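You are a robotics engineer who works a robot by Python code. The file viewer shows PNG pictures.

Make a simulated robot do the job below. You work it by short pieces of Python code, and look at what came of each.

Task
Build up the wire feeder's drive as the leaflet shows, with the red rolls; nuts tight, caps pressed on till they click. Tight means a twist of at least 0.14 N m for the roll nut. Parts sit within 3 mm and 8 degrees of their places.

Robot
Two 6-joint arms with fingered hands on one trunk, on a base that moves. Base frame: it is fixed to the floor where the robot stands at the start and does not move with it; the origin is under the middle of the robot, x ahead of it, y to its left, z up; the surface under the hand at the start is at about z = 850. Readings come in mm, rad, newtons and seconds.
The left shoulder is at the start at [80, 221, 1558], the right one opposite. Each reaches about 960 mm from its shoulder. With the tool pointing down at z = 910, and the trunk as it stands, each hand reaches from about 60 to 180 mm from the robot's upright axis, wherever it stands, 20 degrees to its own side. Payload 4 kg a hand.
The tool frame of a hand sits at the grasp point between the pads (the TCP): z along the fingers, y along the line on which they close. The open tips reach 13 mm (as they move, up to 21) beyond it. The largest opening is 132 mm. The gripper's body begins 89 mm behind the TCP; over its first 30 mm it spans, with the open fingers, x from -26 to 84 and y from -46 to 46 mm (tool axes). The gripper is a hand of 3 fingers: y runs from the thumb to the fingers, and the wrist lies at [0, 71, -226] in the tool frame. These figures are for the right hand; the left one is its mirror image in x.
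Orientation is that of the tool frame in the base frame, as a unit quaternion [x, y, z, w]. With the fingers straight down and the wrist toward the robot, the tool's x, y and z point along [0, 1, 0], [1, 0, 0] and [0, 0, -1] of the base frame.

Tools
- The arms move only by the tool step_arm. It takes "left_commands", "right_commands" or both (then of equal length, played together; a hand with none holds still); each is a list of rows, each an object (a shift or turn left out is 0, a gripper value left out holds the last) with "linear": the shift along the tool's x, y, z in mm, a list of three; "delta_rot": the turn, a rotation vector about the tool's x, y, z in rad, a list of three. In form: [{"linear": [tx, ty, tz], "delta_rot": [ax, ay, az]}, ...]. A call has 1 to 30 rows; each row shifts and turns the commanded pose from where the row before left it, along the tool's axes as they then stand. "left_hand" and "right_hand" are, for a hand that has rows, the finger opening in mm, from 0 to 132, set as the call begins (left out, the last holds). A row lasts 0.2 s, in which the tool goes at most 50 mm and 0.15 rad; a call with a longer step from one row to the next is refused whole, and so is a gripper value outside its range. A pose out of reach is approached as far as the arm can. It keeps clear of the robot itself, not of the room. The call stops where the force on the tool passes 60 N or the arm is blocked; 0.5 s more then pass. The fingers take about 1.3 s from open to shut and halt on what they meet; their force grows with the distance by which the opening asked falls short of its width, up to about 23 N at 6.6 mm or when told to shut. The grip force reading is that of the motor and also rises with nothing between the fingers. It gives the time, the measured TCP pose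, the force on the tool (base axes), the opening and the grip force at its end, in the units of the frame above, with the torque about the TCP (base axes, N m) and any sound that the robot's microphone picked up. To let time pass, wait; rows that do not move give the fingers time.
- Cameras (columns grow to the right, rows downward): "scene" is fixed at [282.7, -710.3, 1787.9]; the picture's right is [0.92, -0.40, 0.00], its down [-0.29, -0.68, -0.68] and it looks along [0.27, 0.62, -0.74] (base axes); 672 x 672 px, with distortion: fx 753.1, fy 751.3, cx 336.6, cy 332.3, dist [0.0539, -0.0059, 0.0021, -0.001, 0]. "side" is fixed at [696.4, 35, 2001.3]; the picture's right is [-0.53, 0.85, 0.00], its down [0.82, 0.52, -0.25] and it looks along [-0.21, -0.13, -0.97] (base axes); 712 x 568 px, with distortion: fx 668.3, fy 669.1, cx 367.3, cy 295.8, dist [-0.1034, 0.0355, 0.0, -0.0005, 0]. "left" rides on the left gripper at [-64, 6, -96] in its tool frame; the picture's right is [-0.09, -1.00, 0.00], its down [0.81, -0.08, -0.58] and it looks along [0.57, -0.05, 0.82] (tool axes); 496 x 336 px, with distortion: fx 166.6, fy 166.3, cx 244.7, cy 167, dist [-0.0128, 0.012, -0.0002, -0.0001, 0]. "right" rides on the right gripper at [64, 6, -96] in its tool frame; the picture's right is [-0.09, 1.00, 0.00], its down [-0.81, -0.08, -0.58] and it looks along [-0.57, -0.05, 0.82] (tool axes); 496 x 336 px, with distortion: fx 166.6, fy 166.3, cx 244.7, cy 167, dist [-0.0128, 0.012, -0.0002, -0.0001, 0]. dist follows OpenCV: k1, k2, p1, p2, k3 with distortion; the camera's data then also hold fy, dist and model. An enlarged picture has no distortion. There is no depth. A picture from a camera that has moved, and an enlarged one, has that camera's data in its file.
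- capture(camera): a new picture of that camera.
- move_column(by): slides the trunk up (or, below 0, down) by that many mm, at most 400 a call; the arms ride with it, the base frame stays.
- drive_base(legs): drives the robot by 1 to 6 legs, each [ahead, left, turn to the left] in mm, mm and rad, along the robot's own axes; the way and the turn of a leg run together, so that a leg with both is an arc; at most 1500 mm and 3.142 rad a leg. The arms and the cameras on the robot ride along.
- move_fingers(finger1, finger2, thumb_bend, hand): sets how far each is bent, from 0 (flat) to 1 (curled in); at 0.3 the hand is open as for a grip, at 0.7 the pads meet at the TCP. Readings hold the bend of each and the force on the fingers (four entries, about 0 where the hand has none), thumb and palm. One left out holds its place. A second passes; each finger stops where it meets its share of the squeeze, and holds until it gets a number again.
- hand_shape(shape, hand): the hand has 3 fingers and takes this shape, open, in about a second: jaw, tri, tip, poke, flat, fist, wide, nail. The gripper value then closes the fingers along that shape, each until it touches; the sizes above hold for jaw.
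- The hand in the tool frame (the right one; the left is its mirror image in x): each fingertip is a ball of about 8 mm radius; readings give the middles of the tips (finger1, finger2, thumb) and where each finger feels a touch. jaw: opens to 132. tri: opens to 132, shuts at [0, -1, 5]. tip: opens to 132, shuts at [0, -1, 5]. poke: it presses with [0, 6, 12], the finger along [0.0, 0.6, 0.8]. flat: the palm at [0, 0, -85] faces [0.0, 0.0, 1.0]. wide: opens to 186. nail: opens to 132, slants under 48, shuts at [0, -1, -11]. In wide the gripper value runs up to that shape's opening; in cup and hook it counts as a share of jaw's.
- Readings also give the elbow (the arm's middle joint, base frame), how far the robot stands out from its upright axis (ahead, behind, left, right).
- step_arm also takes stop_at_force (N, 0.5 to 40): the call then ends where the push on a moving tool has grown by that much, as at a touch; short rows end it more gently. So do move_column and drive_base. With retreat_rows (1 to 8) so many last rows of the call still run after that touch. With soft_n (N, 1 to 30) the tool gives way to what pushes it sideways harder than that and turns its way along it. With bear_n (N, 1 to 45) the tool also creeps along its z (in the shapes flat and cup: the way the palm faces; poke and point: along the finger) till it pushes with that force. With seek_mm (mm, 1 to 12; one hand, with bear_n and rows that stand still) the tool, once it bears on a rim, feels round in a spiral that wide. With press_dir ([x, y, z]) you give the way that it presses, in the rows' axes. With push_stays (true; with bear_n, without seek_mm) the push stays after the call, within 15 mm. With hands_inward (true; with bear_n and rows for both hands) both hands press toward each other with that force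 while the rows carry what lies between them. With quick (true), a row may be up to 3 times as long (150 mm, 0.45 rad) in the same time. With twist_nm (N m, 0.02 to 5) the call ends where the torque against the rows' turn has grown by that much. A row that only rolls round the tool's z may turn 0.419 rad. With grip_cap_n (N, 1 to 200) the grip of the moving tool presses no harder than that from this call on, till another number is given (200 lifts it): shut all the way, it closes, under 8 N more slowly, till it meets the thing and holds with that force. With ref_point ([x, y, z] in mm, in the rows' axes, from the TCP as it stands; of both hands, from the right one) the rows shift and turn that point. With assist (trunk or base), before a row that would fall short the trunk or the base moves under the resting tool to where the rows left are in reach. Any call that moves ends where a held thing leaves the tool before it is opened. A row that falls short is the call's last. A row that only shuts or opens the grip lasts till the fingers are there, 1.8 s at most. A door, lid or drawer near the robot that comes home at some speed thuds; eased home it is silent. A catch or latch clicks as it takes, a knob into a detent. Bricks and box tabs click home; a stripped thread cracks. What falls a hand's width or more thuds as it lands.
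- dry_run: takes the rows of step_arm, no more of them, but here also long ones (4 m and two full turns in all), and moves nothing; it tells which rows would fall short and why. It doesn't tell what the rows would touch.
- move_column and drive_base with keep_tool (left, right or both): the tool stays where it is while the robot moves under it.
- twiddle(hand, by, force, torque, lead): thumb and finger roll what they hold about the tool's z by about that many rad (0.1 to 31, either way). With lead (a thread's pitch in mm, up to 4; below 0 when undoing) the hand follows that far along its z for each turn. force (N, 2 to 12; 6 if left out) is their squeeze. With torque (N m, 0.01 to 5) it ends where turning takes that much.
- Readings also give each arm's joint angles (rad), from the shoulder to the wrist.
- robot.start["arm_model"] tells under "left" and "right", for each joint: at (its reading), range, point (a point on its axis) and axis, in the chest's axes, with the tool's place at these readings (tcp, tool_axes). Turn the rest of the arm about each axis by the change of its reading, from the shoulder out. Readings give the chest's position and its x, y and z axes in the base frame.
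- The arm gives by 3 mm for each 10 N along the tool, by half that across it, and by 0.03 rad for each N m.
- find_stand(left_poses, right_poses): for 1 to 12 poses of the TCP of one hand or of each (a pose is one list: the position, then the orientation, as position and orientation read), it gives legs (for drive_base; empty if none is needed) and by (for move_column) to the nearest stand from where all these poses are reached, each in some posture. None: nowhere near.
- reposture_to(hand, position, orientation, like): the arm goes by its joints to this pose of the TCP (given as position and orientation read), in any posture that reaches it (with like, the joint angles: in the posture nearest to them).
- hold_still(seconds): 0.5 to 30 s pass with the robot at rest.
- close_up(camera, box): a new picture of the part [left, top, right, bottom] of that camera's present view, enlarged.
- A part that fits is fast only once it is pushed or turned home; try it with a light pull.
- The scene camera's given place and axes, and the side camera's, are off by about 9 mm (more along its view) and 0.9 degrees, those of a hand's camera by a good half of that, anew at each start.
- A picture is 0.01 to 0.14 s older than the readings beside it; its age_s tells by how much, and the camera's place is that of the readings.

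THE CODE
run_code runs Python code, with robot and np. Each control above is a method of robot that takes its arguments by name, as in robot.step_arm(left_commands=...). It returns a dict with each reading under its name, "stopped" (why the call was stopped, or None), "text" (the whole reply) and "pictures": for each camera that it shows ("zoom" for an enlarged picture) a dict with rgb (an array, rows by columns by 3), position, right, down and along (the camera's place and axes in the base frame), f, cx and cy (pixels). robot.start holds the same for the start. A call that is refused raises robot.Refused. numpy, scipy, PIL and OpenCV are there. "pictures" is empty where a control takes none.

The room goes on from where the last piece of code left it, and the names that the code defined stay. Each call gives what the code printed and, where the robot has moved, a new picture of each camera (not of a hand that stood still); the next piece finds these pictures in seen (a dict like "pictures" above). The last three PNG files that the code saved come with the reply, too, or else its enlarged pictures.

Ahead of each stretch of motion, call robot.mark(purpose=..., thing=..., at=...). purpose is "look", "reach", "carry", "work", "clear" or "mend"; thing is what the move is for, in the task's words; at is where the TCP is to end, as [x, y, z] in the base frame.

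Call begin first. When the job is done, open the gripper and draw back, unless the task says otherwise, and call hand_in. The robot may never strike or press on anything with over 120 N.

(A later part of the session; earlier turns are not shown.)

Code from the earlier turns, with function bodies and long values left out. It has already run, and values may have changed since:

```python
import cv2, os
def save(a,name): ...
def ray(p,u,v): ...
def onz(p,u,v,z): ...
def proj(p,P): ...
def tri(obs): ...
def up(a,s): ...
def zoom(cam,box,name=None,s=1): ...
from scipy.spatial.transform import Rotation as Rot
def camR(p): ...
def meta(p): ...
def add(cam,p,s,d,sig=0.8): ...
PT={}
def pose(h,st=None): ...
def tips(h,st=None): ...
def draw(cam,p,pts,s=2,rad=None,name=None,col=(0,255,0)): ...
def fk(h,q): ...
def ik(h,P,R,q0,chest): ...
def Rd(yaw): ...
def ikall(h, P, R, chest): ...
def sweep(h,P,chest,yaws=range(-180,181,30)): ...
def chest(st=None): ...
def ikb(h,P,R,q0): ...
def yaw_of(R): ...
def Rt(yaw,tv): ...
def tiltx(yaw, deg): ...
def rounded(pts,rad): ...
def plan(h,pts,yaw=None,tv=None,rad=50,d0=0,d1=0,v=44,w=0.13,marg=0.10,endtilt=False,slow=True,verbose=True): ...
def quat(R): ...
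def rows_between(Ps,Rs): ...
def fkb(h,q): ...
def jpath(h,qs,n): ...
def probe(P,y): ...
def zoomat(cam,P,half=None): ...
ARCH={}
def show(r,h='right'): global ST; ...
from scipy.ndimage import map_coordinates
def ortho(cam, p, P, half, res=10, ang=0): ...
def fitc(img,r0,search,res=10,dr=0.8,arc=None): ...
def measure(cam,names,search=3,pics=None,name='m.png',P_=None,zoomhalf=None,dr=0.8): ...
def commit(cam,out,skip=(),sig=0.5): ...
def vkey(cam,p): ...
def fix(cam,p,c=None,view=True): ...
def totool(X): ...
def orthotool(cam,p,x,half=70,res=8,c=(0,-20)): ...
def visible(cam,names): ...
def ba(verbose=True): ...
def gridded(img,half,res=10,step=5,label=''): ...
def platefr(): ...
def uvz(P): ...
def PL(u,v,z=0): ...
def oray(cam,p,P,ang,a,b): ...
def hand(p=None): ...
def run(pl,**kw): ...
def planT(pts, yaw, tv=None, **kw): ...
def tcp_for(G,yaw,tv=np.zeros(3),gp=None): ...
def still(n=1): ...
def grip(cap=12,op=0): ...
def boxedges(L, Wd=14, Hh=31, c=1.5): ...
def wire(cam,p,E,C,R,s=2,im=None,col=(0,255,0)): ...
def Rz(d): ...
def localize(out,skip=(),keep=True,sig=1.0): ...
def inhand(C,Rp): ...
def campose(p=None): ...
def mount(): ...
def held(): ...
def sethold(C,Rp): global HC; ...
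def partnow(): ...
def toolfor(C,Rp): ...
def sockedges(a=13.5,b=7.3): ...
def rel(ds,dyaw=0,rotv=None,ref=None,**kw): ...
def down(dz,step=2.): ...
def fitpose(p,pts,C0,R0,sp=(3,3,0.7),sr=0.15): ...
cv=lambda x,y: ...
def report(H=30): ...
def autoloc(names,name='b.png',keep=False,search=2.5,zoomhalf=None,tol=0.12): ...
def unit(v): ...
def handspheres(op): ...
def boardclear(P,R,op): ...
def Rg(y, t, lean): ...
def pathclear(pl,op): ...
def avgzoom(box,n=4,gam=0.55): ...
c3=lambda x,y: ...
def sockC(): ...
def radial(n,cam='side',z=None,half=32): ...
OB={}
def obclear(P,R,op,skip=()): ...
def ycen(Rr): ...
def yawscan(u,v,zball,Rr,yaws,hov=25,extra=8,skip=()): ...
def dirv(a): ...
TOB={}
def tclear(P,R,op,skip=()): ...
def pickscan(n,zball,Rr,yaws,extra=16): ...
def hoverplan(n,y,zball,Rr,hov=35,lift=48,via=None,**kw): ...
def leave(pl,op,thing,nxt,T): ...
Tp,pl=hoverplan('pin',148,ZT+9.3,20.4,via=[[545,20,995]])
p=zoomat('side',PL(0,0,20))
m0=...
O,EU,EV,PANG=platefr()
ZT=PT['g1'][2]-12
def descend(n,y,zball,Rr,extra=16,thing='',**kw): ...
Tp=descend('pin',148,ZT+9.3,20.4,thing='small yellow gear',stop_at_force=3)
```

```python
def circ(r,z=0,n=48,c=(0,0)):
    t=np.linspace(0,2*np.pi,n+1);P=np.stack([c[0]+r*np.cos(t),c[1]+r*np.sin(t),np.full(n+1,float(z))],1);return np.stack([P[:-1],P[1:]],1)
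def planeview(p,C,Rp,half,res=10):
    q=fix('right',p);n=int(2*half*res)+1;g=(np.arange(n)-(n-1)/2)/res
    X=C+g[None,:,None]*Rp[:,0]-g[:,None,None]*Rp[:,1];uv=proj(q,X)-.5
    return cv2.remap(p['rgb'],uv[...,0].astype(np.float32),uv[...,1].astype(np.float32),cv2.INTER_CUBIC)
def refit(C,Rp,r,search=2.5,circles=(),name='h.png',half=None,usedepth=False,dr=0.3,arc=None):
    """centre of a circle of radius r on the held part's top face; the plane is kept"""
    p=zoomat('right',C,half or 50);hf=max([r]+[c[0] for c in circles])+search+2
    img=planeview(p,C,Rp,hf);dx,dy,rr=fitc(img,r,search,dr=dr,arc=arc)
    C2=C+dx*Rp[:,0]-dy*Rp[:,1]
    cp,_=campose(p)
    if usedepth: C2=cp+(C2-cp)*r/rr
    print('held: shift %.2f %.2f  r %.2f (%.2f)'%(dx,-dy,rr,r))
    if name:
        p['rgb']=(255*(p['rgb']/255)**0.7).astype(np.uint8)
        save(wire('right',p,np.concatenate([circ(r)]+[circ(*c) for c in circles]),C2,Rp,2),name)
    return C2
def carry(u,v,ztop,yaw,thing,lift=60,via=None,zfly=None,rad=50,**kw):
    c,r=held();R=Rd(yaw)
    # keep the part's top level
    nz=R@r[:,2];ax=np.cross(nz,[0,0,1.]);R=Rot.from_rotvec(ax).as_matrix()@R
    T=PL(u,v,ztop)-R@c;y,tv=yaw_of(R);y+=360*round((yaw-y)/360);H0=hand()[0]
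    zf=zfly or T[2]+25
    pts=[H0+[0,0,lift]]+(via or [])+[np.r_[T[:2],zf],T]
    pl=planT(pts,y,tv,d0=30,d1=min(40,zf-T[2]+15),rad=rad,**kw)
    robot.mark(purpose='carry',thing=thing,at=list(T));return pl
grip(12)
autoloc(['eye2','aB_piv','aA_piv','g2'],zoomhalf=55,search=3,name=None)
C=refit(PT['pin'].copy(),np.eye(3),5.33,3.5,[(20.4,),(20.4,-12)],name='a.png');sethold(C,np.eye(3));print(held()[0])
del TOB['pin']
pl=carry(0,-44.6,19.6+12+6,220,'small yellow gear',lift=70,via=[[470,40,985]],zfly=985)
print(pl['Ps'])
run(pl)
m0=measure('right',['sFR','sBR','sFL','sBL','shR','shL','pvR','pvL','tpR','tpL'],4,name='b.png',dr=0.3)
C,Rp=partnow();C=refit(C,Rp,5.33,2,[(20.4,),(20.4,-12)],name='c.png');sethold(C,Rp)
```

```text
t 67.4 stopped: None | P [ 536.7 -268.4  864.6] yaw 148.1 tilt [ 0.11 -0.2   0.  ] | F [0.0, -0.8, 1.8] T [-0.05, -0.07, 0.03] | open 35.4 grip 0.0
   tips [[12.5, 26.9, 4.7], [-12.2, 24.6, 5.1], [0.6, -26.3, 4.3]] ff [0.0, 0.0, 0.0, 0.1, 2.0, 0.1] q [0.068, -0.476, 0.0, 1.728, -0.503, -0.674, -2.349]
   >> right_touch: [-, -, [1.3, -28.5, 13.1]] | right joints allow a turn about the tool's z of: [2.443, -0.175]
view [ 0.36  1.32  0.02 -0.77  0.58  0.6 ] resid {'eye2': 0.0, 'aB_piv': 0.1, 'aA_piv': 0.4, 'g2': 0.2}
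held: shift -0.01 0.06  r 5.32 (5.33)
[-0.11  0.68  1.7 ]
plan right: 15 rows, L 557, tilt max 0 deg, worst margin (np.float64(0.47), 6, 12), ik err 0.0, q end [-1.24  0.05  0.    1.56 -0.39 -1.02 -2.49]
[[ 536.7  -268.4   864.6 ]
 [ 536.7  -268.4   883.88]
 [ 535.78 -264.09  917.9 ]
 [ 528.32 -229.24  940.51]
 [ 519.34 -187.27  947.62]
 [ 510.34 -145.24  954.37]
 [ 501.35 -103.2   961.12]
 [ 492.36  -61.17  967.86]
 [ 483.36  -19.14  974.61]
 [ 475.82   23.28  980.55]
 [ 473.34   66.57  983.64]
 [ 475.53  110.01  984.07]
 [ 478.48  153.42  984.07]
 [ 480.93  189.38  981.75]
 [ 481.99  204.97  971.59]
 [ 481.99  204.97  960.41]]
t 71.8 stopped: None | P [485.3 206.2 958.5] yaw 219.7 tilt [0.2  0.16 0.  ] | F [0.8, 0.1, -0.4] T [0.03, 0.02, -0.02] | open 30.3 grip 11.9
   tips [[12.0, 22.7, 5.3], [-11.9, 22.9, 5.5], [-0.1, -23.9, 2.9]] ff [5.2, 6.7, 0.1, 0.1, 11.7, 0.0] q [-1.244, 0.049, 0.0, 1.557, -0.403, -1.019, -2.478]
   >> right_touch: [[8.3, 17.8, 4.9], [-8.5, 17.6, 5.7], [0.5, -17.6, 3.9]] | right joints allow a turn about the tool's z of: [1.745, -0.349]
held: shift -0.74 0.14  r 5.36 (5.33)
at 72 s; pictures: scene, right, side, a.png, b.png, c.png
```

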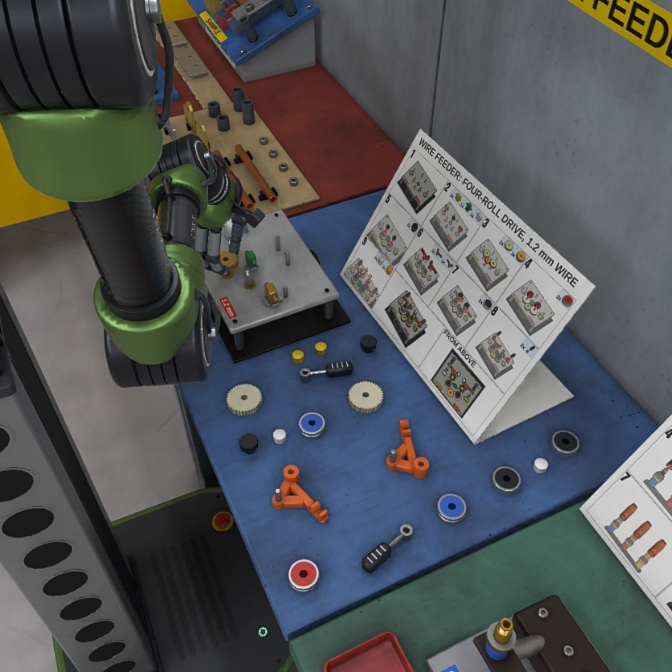

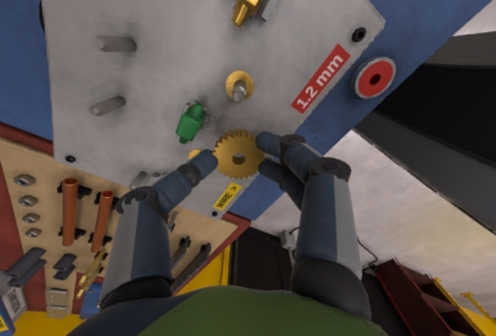

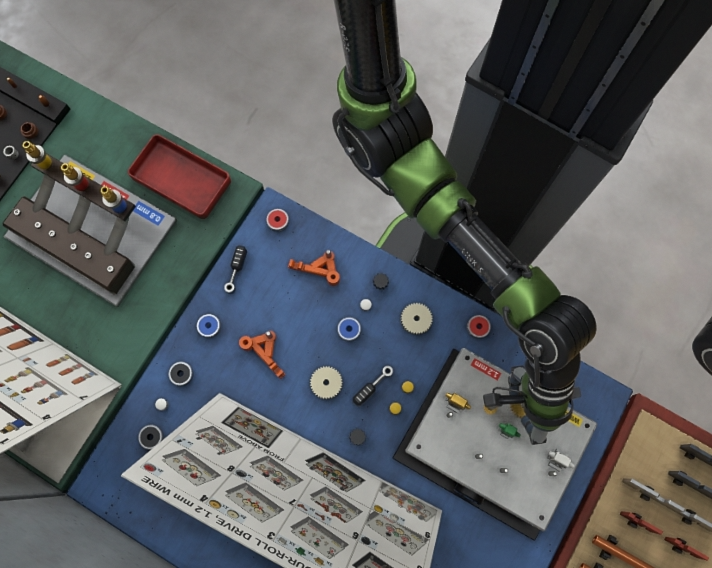

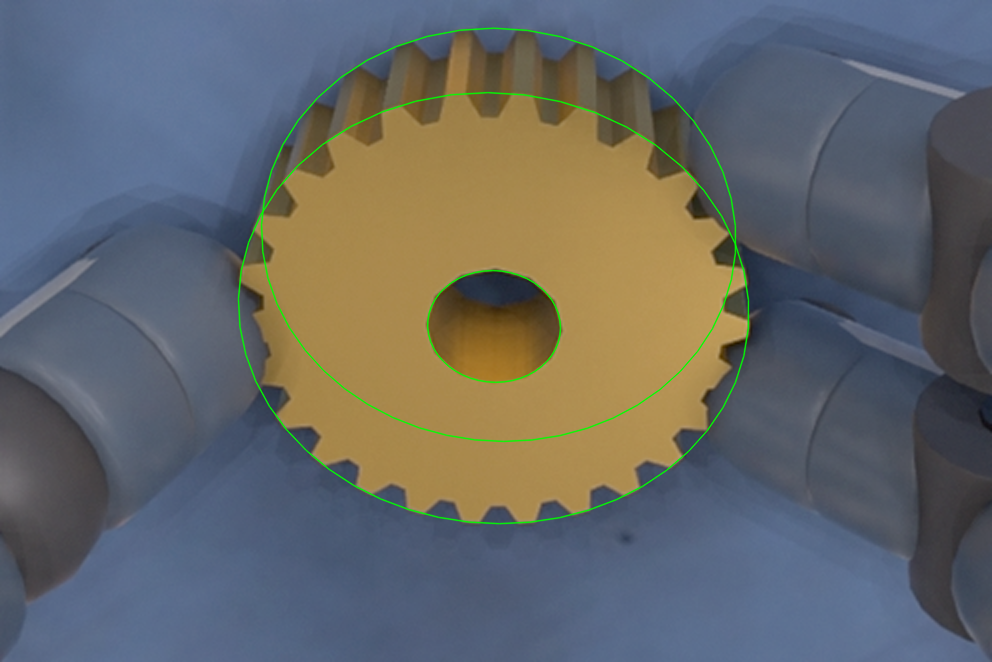

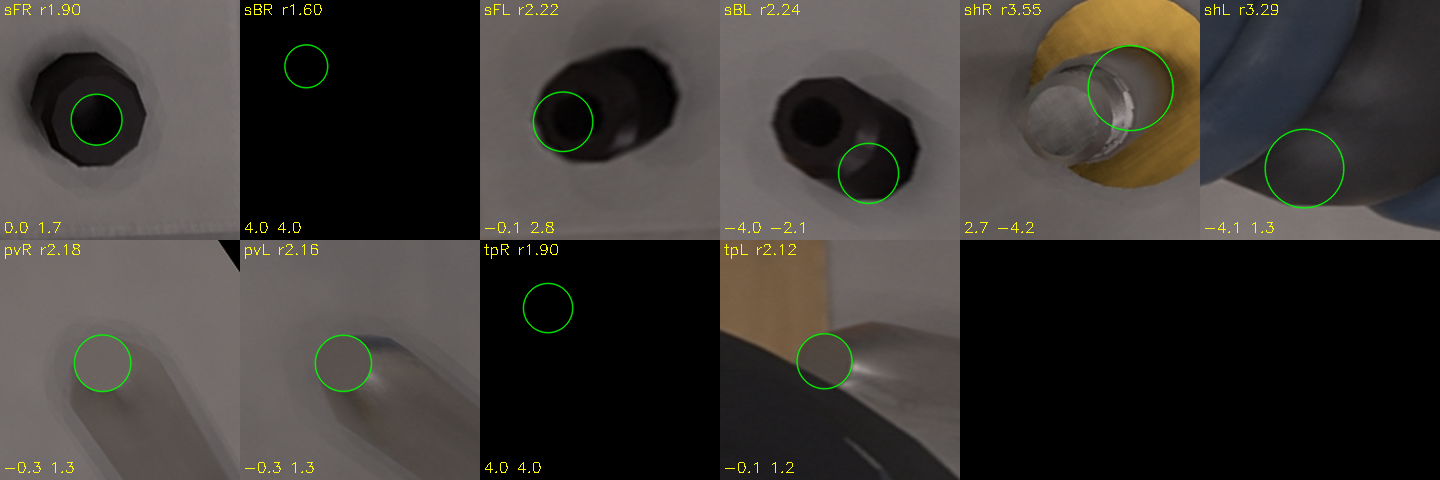

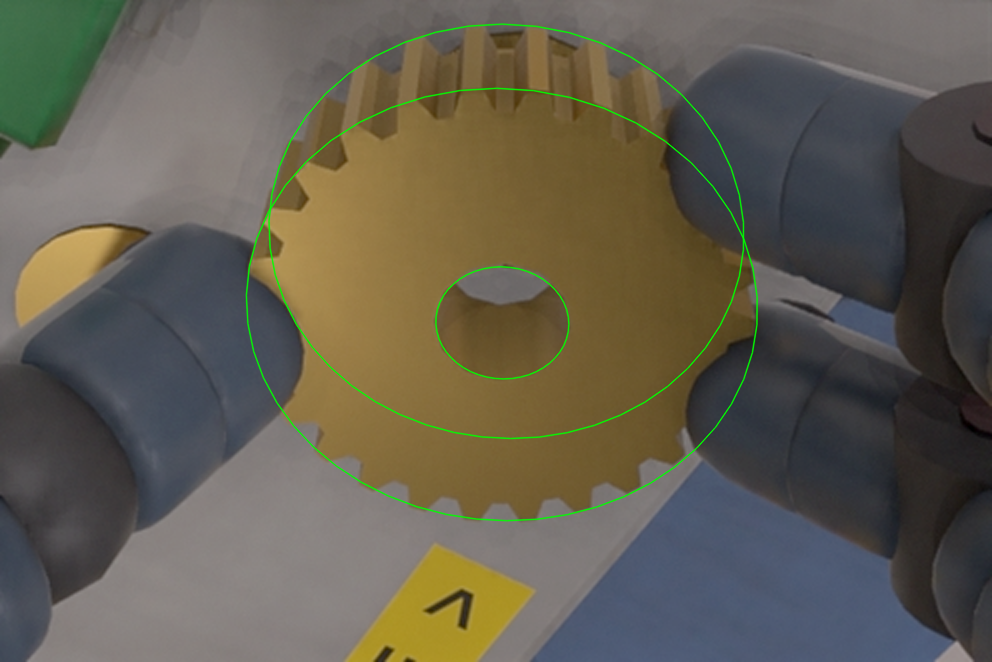

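```python
def grip(cap=12,op=0):
    r=show(robot.step_arm(right_commands=still(1),right_hand=op,grip_cap_n=cap))
    k=0
    while r['right_grip_force']<0.8*min(cap,20) and k<2:
        r=show(robot.step_arm(right_commands=still(1)));k+=1
    return r
def rep(H):
    C,Rp=partnow();b=uvz(C-H*Rp[:,2]);print('top',uvz(C),'bottom',b);return b
autoloc(['sFR','pvR','pvL','tpL','red1'],keep=True)
b=rep(12);tgt=uvz(PT['wP']);print(tgt,uvz(PT['shP']))
del OB['pinion']
H0,R0=hand();d=(0-b[0])*EU+(-44.6-b[1])*EV
for dy in (-4,-2,0,2,4):
    print(dy,[obclear(H0+d-[0,0,b[2]-0.6],Rz(dy)@R0,o) for o in (31.5,38)])
```

```text
view [ 0.71 -0.82 -1.01  0.49  0.76 -0.12] resid {'sFR': 0.6, 'pvR': 0.7, 'pvL': 0.6, 'tpL': 0.3, 'red1': 0.2}
top [  0.7  -43.71  35.71] bottom [  0.7  -43.76  23.71]
[ -0.07 -44.63   0.71] [  0.09 -44.6   19.7 ]
-4 [(-0.0, 'nzC'), (-1.1, 'nzC')]
-2 [(1.1, 'nzC'), (0.2, 'nzC')]
0 [(2.2, 'nzC'), (1.5, 'nzC')]
2 [(0.9, 'shL'), (0.6, 'shL')]
4 [(-0.5, 'shL'), (-0.8, 'shL')]
at 72 s; pictures: b.png
```

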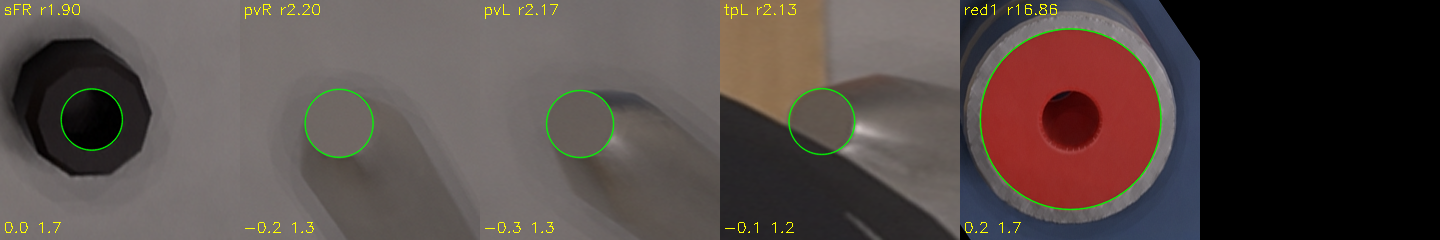

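```python
def insert(u,v,H,zseat,thing,force=5,over=2.5,step=4,zfirst=2.0,dyaw=0):
    b=rep(H);d=(u-b[0])*EU+(v-b[1])*EV
    robot.mark(purpose='carry',thing=thing,at=list(pose('right')[0]+d-[0,0,b[2]-zseat]))
    tot=b[2]-zseat+over-zfirst
    return rel([d-[0,0,zfirst]]+down(tot,step),dyaw=dyaw,stop_at_force=force)
insert(0,-44.6,12,0.7,'small yellow gear')
autoloc(['sFR','pvR','pvL','red1'])
C,Rp=partnow();C=refit(C,Rp,5.33,2,[(20.4,),(20.4,-12)],name='c.png');sethold(C,Rp);rep(12)
```

```text
top [  0.7  -43.71  35.71] bottom [  0.7  -43.76  23.71]
t 73.6 stopped: None | P [482.8 205.9 935.5] yaw 219.7 tilt [0.15 0.31 0.  ] | F [-0.9, -0.7, 2.5] T [-0.02, 0.04, 0.02] | open 31.1 grip 12.2
   tips [[12.0, 22.7, 5.3], [-11.9, 22.9, 5.5], [-0.1, -23.9, 2.9]] ff [6.7, 7.5, 0.0, 0.1, 12.0, 0.0] q [-1.246, 0.058, 0.0, 1.475, -0.422, -0.955, -2.442]
   >> right_touch: [[8.1, 17.8, 4.9], [-9.2, 18.1, 6.1], [0.6, -17.6, 4.4]] | right joints allow a turn about the tool's z of: [2.094, -0.349]
view [-1.19 -0.43 -0.89  0.09  0.37  0.01] resid {'sFR': 0.4, 'pvR': 0.4, 'pvL': 0.5, 'red1': 0.5}
held: shift 0.73 -0.14  r 5.05 (5.33)
top [ -0.65 -44.3   12.31] bottom [ -0.66 -44.35   0.31]
at 74 s; pictures: scene, right, side, b.png, c.png
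```

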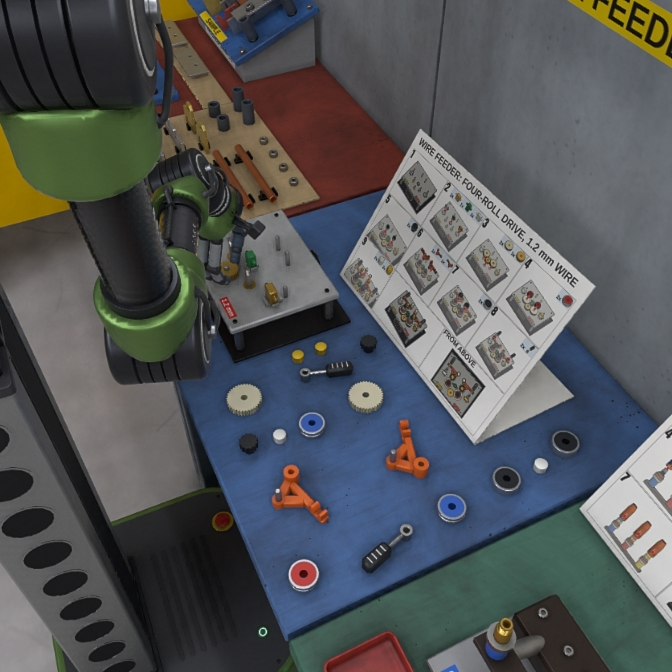

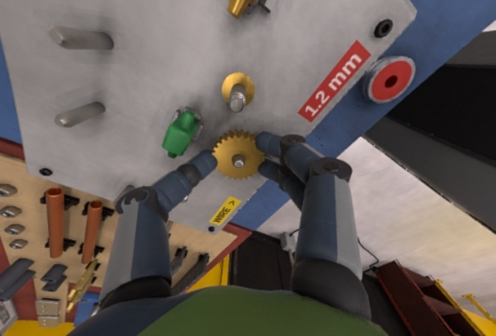

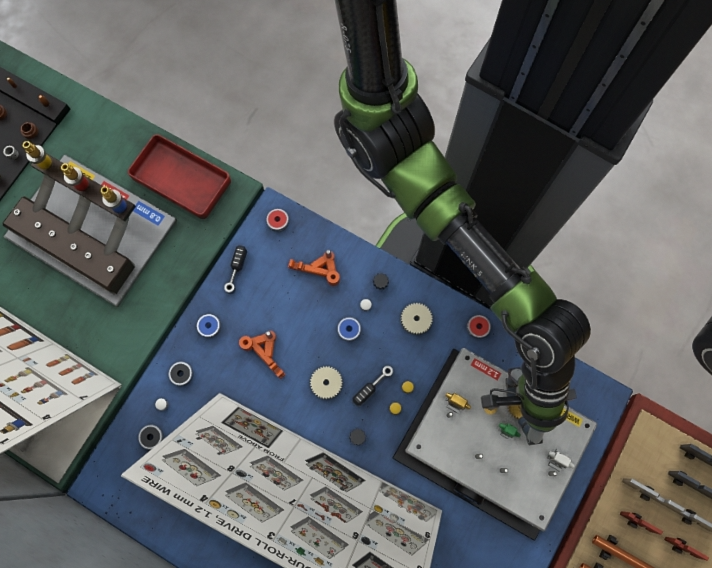

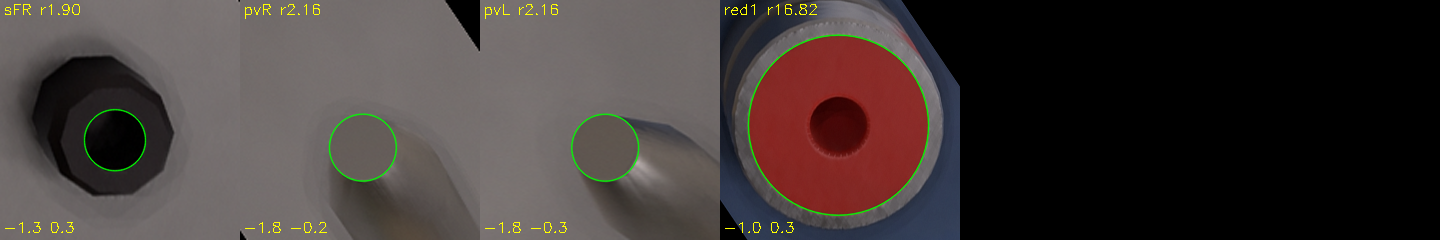

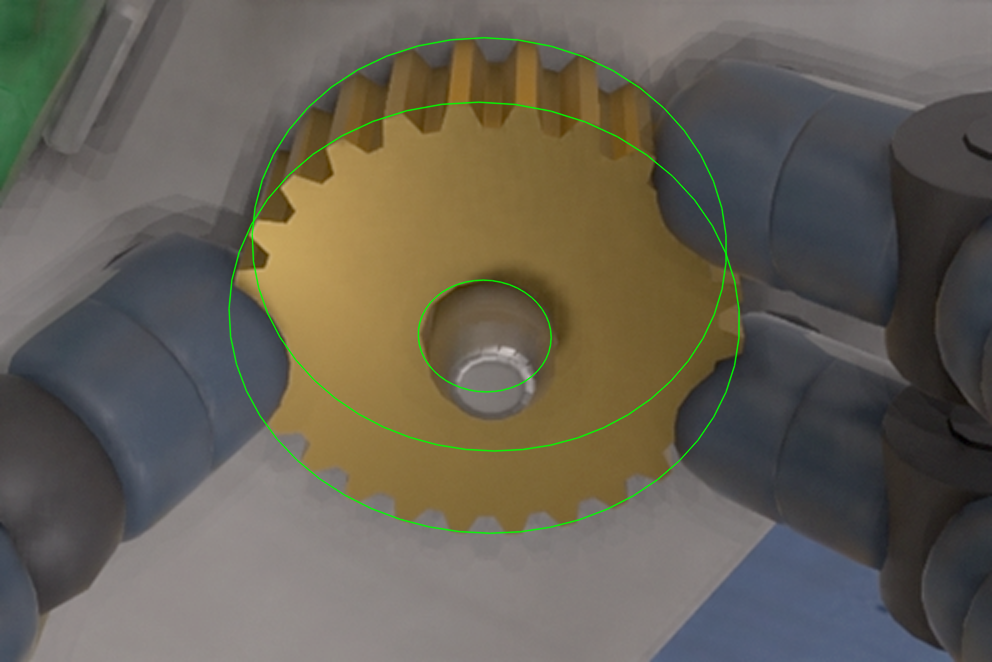

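```python
OB['pinion']=('c',0,-44.6,19.5,0,13)
pickscan('g1',ZT+9.3,25.4,[150,165,180,195,210],extra=18)
pickscan('g2',ZT+9.3,25.4,[120,135,150,165,180],extra=18)
yawscan(40,-20,10,25.4,[190,195,200,205],hov=30,extra=8)
yawscan(-40,-20,10,25.4,[160,165,170,175],hov=30,extra=8)
Tp,pl=hoverplan('g1',197,ZT+9.3,25.4,via=[[450,70,975]],lift=42)
leave(pl,38,'small yellow gear','large gear',Tp)
m0=autoloc(['g1','nut1','wc1','blue1','red1','eye1','yc1','aA_piv'][:1]+['wc1','blue1','red1','eye1','yc1','yc2','g2'],search=4,zoomhalf=55)
print(hand()[0],Tp)
```

```text
150 (34.6, 'red1') (0.42, 5, array([  54., -296.]))
   165 (40.2, 'eye1') (0.58, 0, array([  49., -313.]))
   180 (35.5, 'eye1') (0.59, 0, array([  43., -328.]))
   195 (37.6, 'eye1') (0.63, 0, array([  34., -341.]))
   210 (29.4, 'nut1') (0.67, 1, array([  22., -349.]))
   120 (-1.7, 'eye1') (0.49, 5, array([  78., -218.]))
   135 (4.8, 'eye1') (0.66, 5, array([  64., -228.]))
   150 (15.0, 'eye1') (0.84, 5, array([  49., -238.]))
   165 (20.9, 'blue1') (0.91, 6, array([  36., -245.]))
   180 (19.0, 'blue1') (0.57, 6, array([  25., -248.]))
190 (5.3, 'pinion') (np.float64(0.66), 0) | 195 (8.2, 'pinion') (np.float64(0.66), 0) | 200 (5.9, 'nzC') (np.float64(0.67), 0) | 205 (3.1, 'nzC') (np.float64(0.69), 0) | 
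160 (3.7, 'nzC') (np.float64(0.43), 5) | 165 (6.5, 'nzC') (np.float64(0.48), 5) | 170 (7.6, 'pinion') (np.float64(0.53), 5) | 175 (4.7, 'pinion') (np.float64(0.58), 5) | 
plan right: 9 rows, L 295, tilt max 0 deg, worst margin (np.float64(0.52), 6, 0), ik err 0.0, q end [-1.23 -0.45  0.    1.83 -0.65 -1.01 -1.96]
t 74.4 stopped: None | P [482.8 205.9 935. ] yaw 219.7 tilt [0.15 0.31 0.  ] | F [-0.7, -0.2, 2.0] T [0.01, 0.02, -0.02] | open 36.5 grip 0.0
   tips [[12.1, 26.0, 5.0], [-12.3, 26.0, 4.5], [1.3, -27.3, 4.2]] ff [0.5, 1.1, 0.1, 0.0, 0.8, 0.0] q [-1.246, 0.059, 0.0, 1.473, -0.422, -0.953, -2.442]
   >> right_touch: [[10.0, 20.8, 8.0], [-9.5, 23.2, 11.7], [3.0, -29.1, 13.6]] | right joints allow a turn about the tool's z of: [2.094, -0.349]
t 76.8 stopped: None | P [434.  -10.4 897.3] yaw 197.2 tilt [0.23 0.12 0.  ] | F [0.5, 0.1, -0.1] T [0.01, 0.0, 0.0] | open 38.3 grip 0.0
   tips [[12.3, 26.6, 5.6], [-12.3, 27.7, 5.3], [0.0, -27.6, 3.9]] ff [0.0, 0.1, 0.1, 0.0, 0.0, 0.0] q [-1.239, -0.45, 0.0, 1.817, -0.656, -1.012, -1.946]
   >> right joints allow a turn about the tool's z of: [1.571, -0.524]
skipped ['g2']
view [ 0.31 -0.7  -0.44 -0.12  0.28  0.04] resid {'g1': 0.4, 'wc1': 2.6, 'blue1': 1.4, 'red1': 0.2, 'eye1': 0.7, 'yc1': 0.3, 'yc2': 0.7}
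[432.88  -9.96 898.78] [431.34 -11.82 865.73]
at 77 s; pictures: scene, right, side, b.png
```

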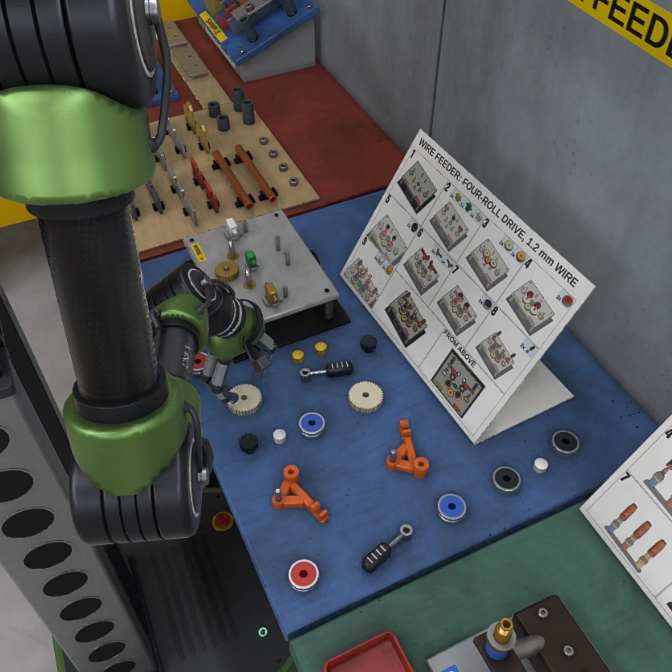

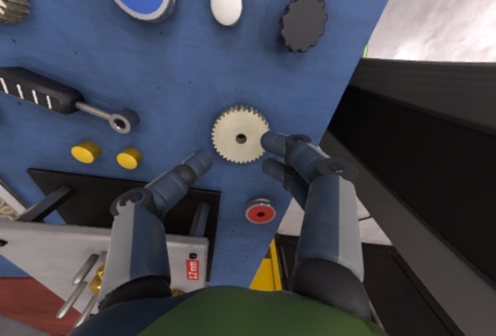

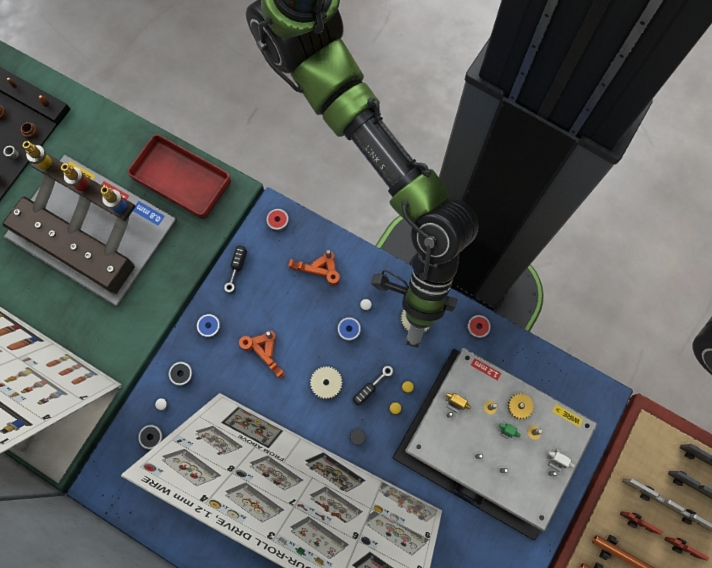

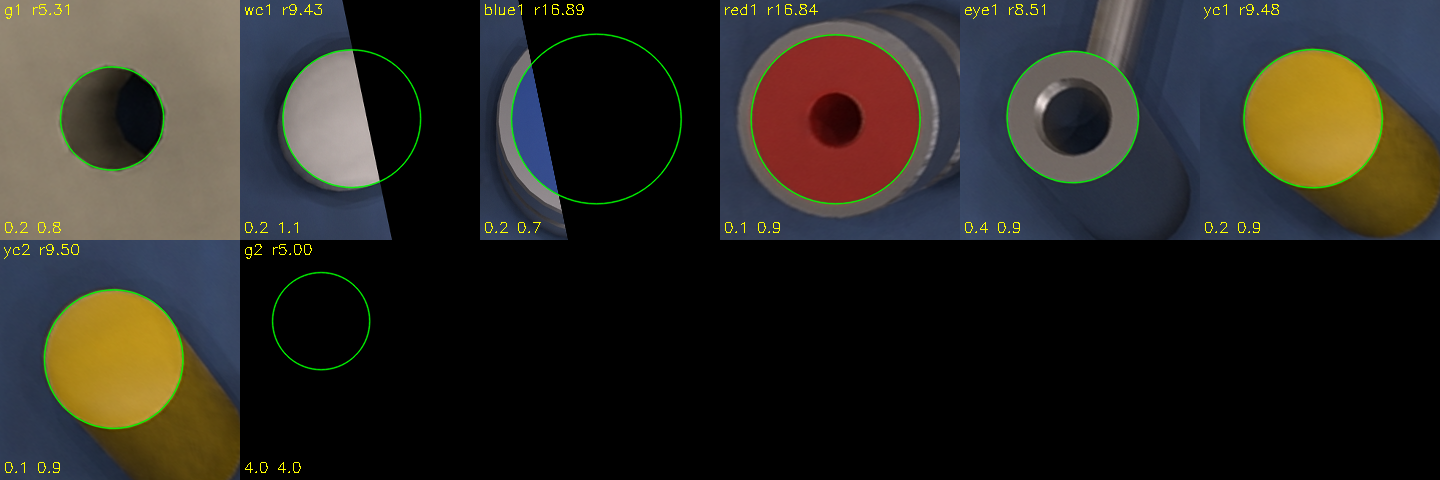

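```python
def toothphase(cam,p,C,r,Rp=None):
    th=np.linspace(0,2*np.pi,720,endpoint=False);Rp=np.eye(3) if Rp is None else Rp
    X=C+r*(np.cos(th)[:,None]*Rp[:,0]+np.sin(th)[:,None]*Rp[:,1]);uv=proj(fix(cam,p),X)-.5
    g=map_coordinates(p['rgb'][...,0].astype(float),[uv[:,1],uv[:,0]],order=1);F=np.fft.rfft(g-g.mean());N=20+np.abs(F[20:50]).argmax()
    return int(N),np.degrees(-np.angle(F[N]))/N
pP=zoomat('side',PL(0,-44.6,12.7));img=ortho('side',pP,PL(0,-44.6,12.7),26)
save(wire('side',pP,np.concatenate([circ(20.4),circ(5.3)]),PL(0,-44.6,12.7),np.eye(3),2),'a.png')
NP,thP=toothphase('side',pP,PL(0,-44.6,12.7),19.5);NG,thG=toothphase('side',ARCH['side','g1'],PT['g1'],26.5);print(NP,thP,NG,thG)
def meshturn(u,thG,want):
    # turn (deg) near want that puts a gap of the gear at the pinion's tooth
    d=PL(u,-20,0)-PL(0,-44.6,0);al=np.degrees(np.arctan2(d[1],d[0]))
    php=((al-thP)*NP/360)%1;tg=al+180-(0.5-php)*360/NG;st=360/NG
    return want+((tg-thG-want+st/2)%st-st/2)
dG=meshturn(40,thG,0);print(dG)
autoloc(['g1','red1','eye1','yc1','yc2'],search=3,zoomhalf=55,name=None)
yg=197-dG
Tp=descend('g1',yg,ZT+8.0,25.4,extra=18,thing='large gear',stop_at_force=2)
autoloc(['g1','red1','eye1','yc1','yc2'],zoomhalf=55,search=3)
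print(hand()[0],Tp)
```

```text
26 4.7020824112067 36 0.8686220443282635
3.582270931408601
view [ 0.39 -0.58 -0.33  0.28 -0.4   0.35] resid {'g1': 0.1, 'red1': 0.2, 'eye1': 0.8, 'yc1': 0.2, 'yc2': 0.6}
plan right: 3 rows, L 34, tilt max 0 deg, worst margin (np.float64(0.63), 0, 2), ik err 0.0, q end [-1.24 -0.41  0.    1.68 -0.71 -0.98 -1.82]
t 78.7 stopped: None | P [432.3 -13.4 864.7] yaw 193.3 tilt [-0.28 -0.36 -0.  ] | F [-1.0, -0.2, 1.6] T [-0.01, 0.06, 0.03] | open 65.8 grip 0.1
   tips [[12.3, 40.7, 4.5], [-12.3, 40.4, 4.5], [0.0, -42.1, 3.6]] ff [0.1, 1.9, 0.0, 0.0, 0.0, 0.1] q [-1.265, -0.412, 0.0, 1.689, -0.717, -1.007, -1.798]
   >> right_touch: [-, [-13.8, 42.3, 14.3], -] | right joints allow a turn about the tool's z of: [2.094, -0.698]
view [-0.84 -0.03 -0.49 -0.18 -2.9  -0.36] resid {'g1': 0.3, 'red1': 0.4, 'eye1': 1.0, 'yc1': 0.5, 'yc2': 0.9}
[430.9  -12.43 865.45] [431.35 -11.85 864.43]
at 79 s; pictures: scene, right, side, a.png, b.png
```

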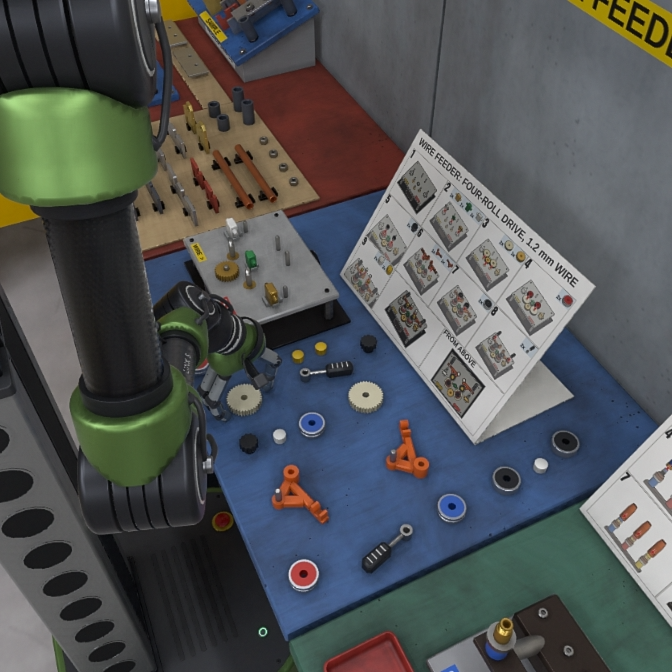

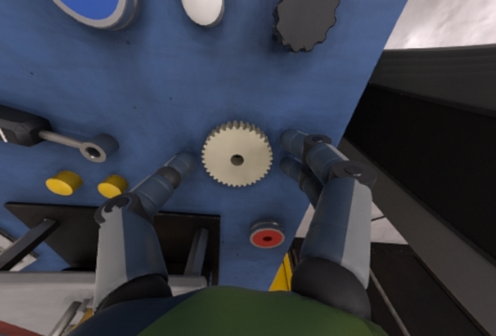

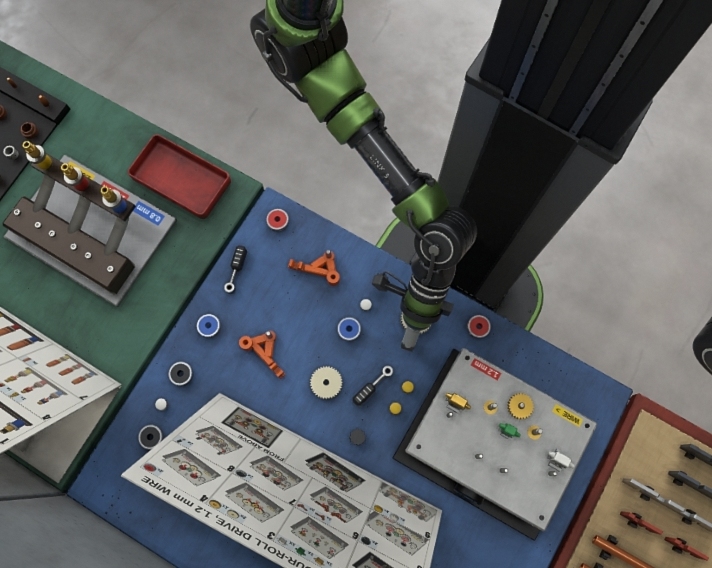

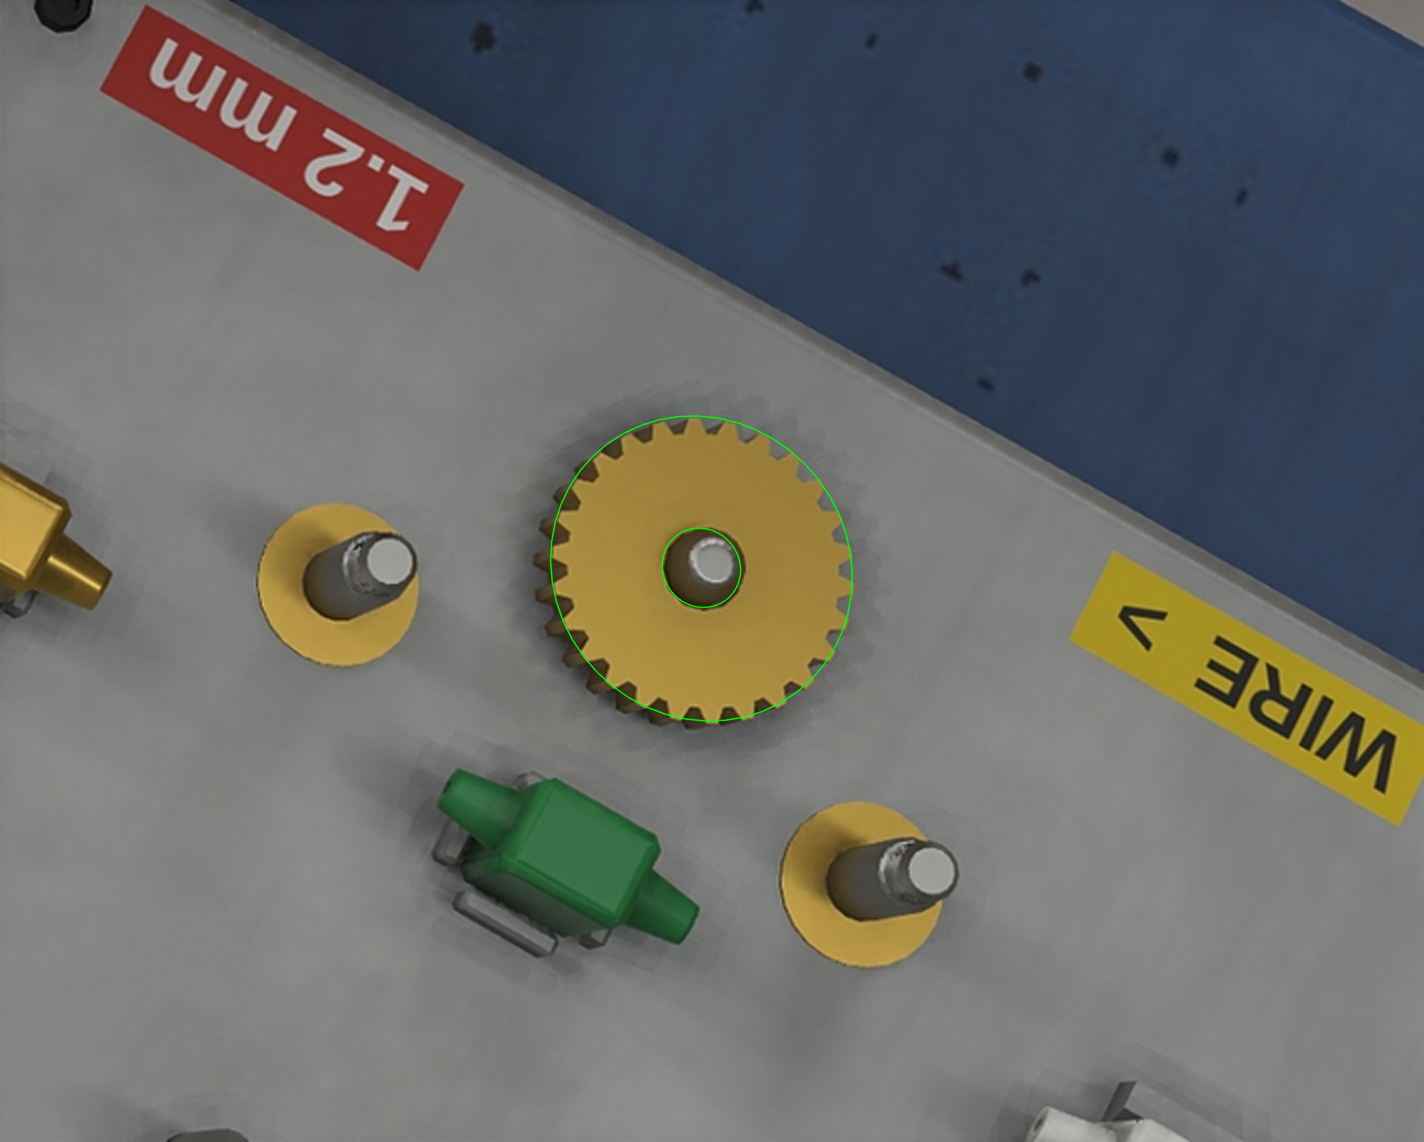

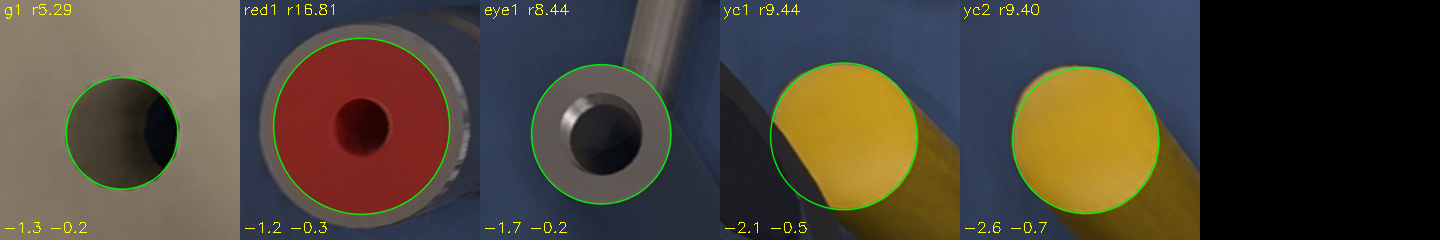

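```python
grip(12)
autoloc(['red1','eye1','yc2'],zoomhalf=55,search=3,name=None)
GC=[(27.4,),(27.4,-12)]
C=refit(PT['g1'].copy(),np.eye(3),5.33,3.5,GC,name='a.png',half=62);sethold(C,np.eye(3));print(held()[0])
del TOB['g1']
pl=carry(40,-20,35.7+12+5,197,'large gear',lift=110,zfly=992)
print(pl['Ps'])
run(pl)
m0=measure('right',['sFR','sBR','sFL','sBL','shL','pvR','pvL','tpR','tpL','red1'],3.5,name='b.png',dr=0.3)
C,Rp=partnow();C=refit(C,Rp,5.33,2,GC,name='c.png',half=62);sethold(C,Rp)
```

```text
t 80.2 stopped: None | P [431.9 -13.8 864.6] yaw 193.3 tilt [-0.21 -0.27 -0.  ] | F [-0.2, 0.0, 2.3] T [0.01, 0.05, 0.0] | open 47.0 grip 11.4
   tips [[11.5, 32.6, 4.4], [-12.7, 31.7, 5.4], [-0.1, -30.8, 2.8]] ff [6.1, 4.3, 0.1, 0.0, 8.5, 0.0] q [-1.265, -0.414, 0.0, 1.691, -0.717, -1.007, -1.798]
   >> right_touch: [[8.8, 27.6, 6.4], [-10.0, 27.0, 5.7], [1.5, -23.8, 3.1]] | right joints allow a turn about the tool's z of: [2.094, -0.698]
view [-0.65 -0.06 -0.52 -0.07 -2.95 -0.27] resid {'red1': 0.4, 'eye1': 0.6, 'yc2': 0.9}
held: shift -2.67 -0.44  r 5.35 (5.33)
[-0.96  2.17  1.37]
plan right: 9 rows, L 298, tilt max 0 deg, worst margin (np.float64(0.56), 3, 2), ik err 0.0, q end [-1.19  0.02  0.    1.64 -0.56 -1.23 -2.17]
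[[431.9  -13.8  864.6 ]
 [431.9  -13.8  883.95]
 [431.9  -13.8  919.02]
 [436.11  -4.23 960.78]
 [451.73  31.21 978.78]
 [469.37  71.27 982.56]
 [487.01 111.33 986.31]
 [501.68 144.63 988.49]
 [509.72 162.89 985.88]
 [510.43 164.5  975.41]]
t 82.6 stopped: None | P [512.4 164.8 974.7] yaw 196.8 tilt [-0.07 -0.09 -0.  ] | F [0.7, -0.3, 0.8] T [0.02, -0.01, 0.0] | open 46.3 grip 12.3
   tips [[11.5, 32.6, 4.4], [-12.7, 31.7, 5.4], [-0.1, -30.8, 2.8]] ff [6.3, 4.9, 0.0, 0.0, 10.7, 0.1] q [-1.199, 0.021, 0.0, 1.632, -0.571, -1.23, -2.161]
   >> right_touch: [[8.9, 26.9, 4.8], [-9.1, 26.3, 5.1], [0.6, -23.1, 3.3]] | right joints allow a turn about the tool's z of: [1.222, -0.698]
held: shift -0.16 -0.05  r 5.37 (5.33)
at 83 s; pictures: scene, right, side, a.png, b.png, c.png
```

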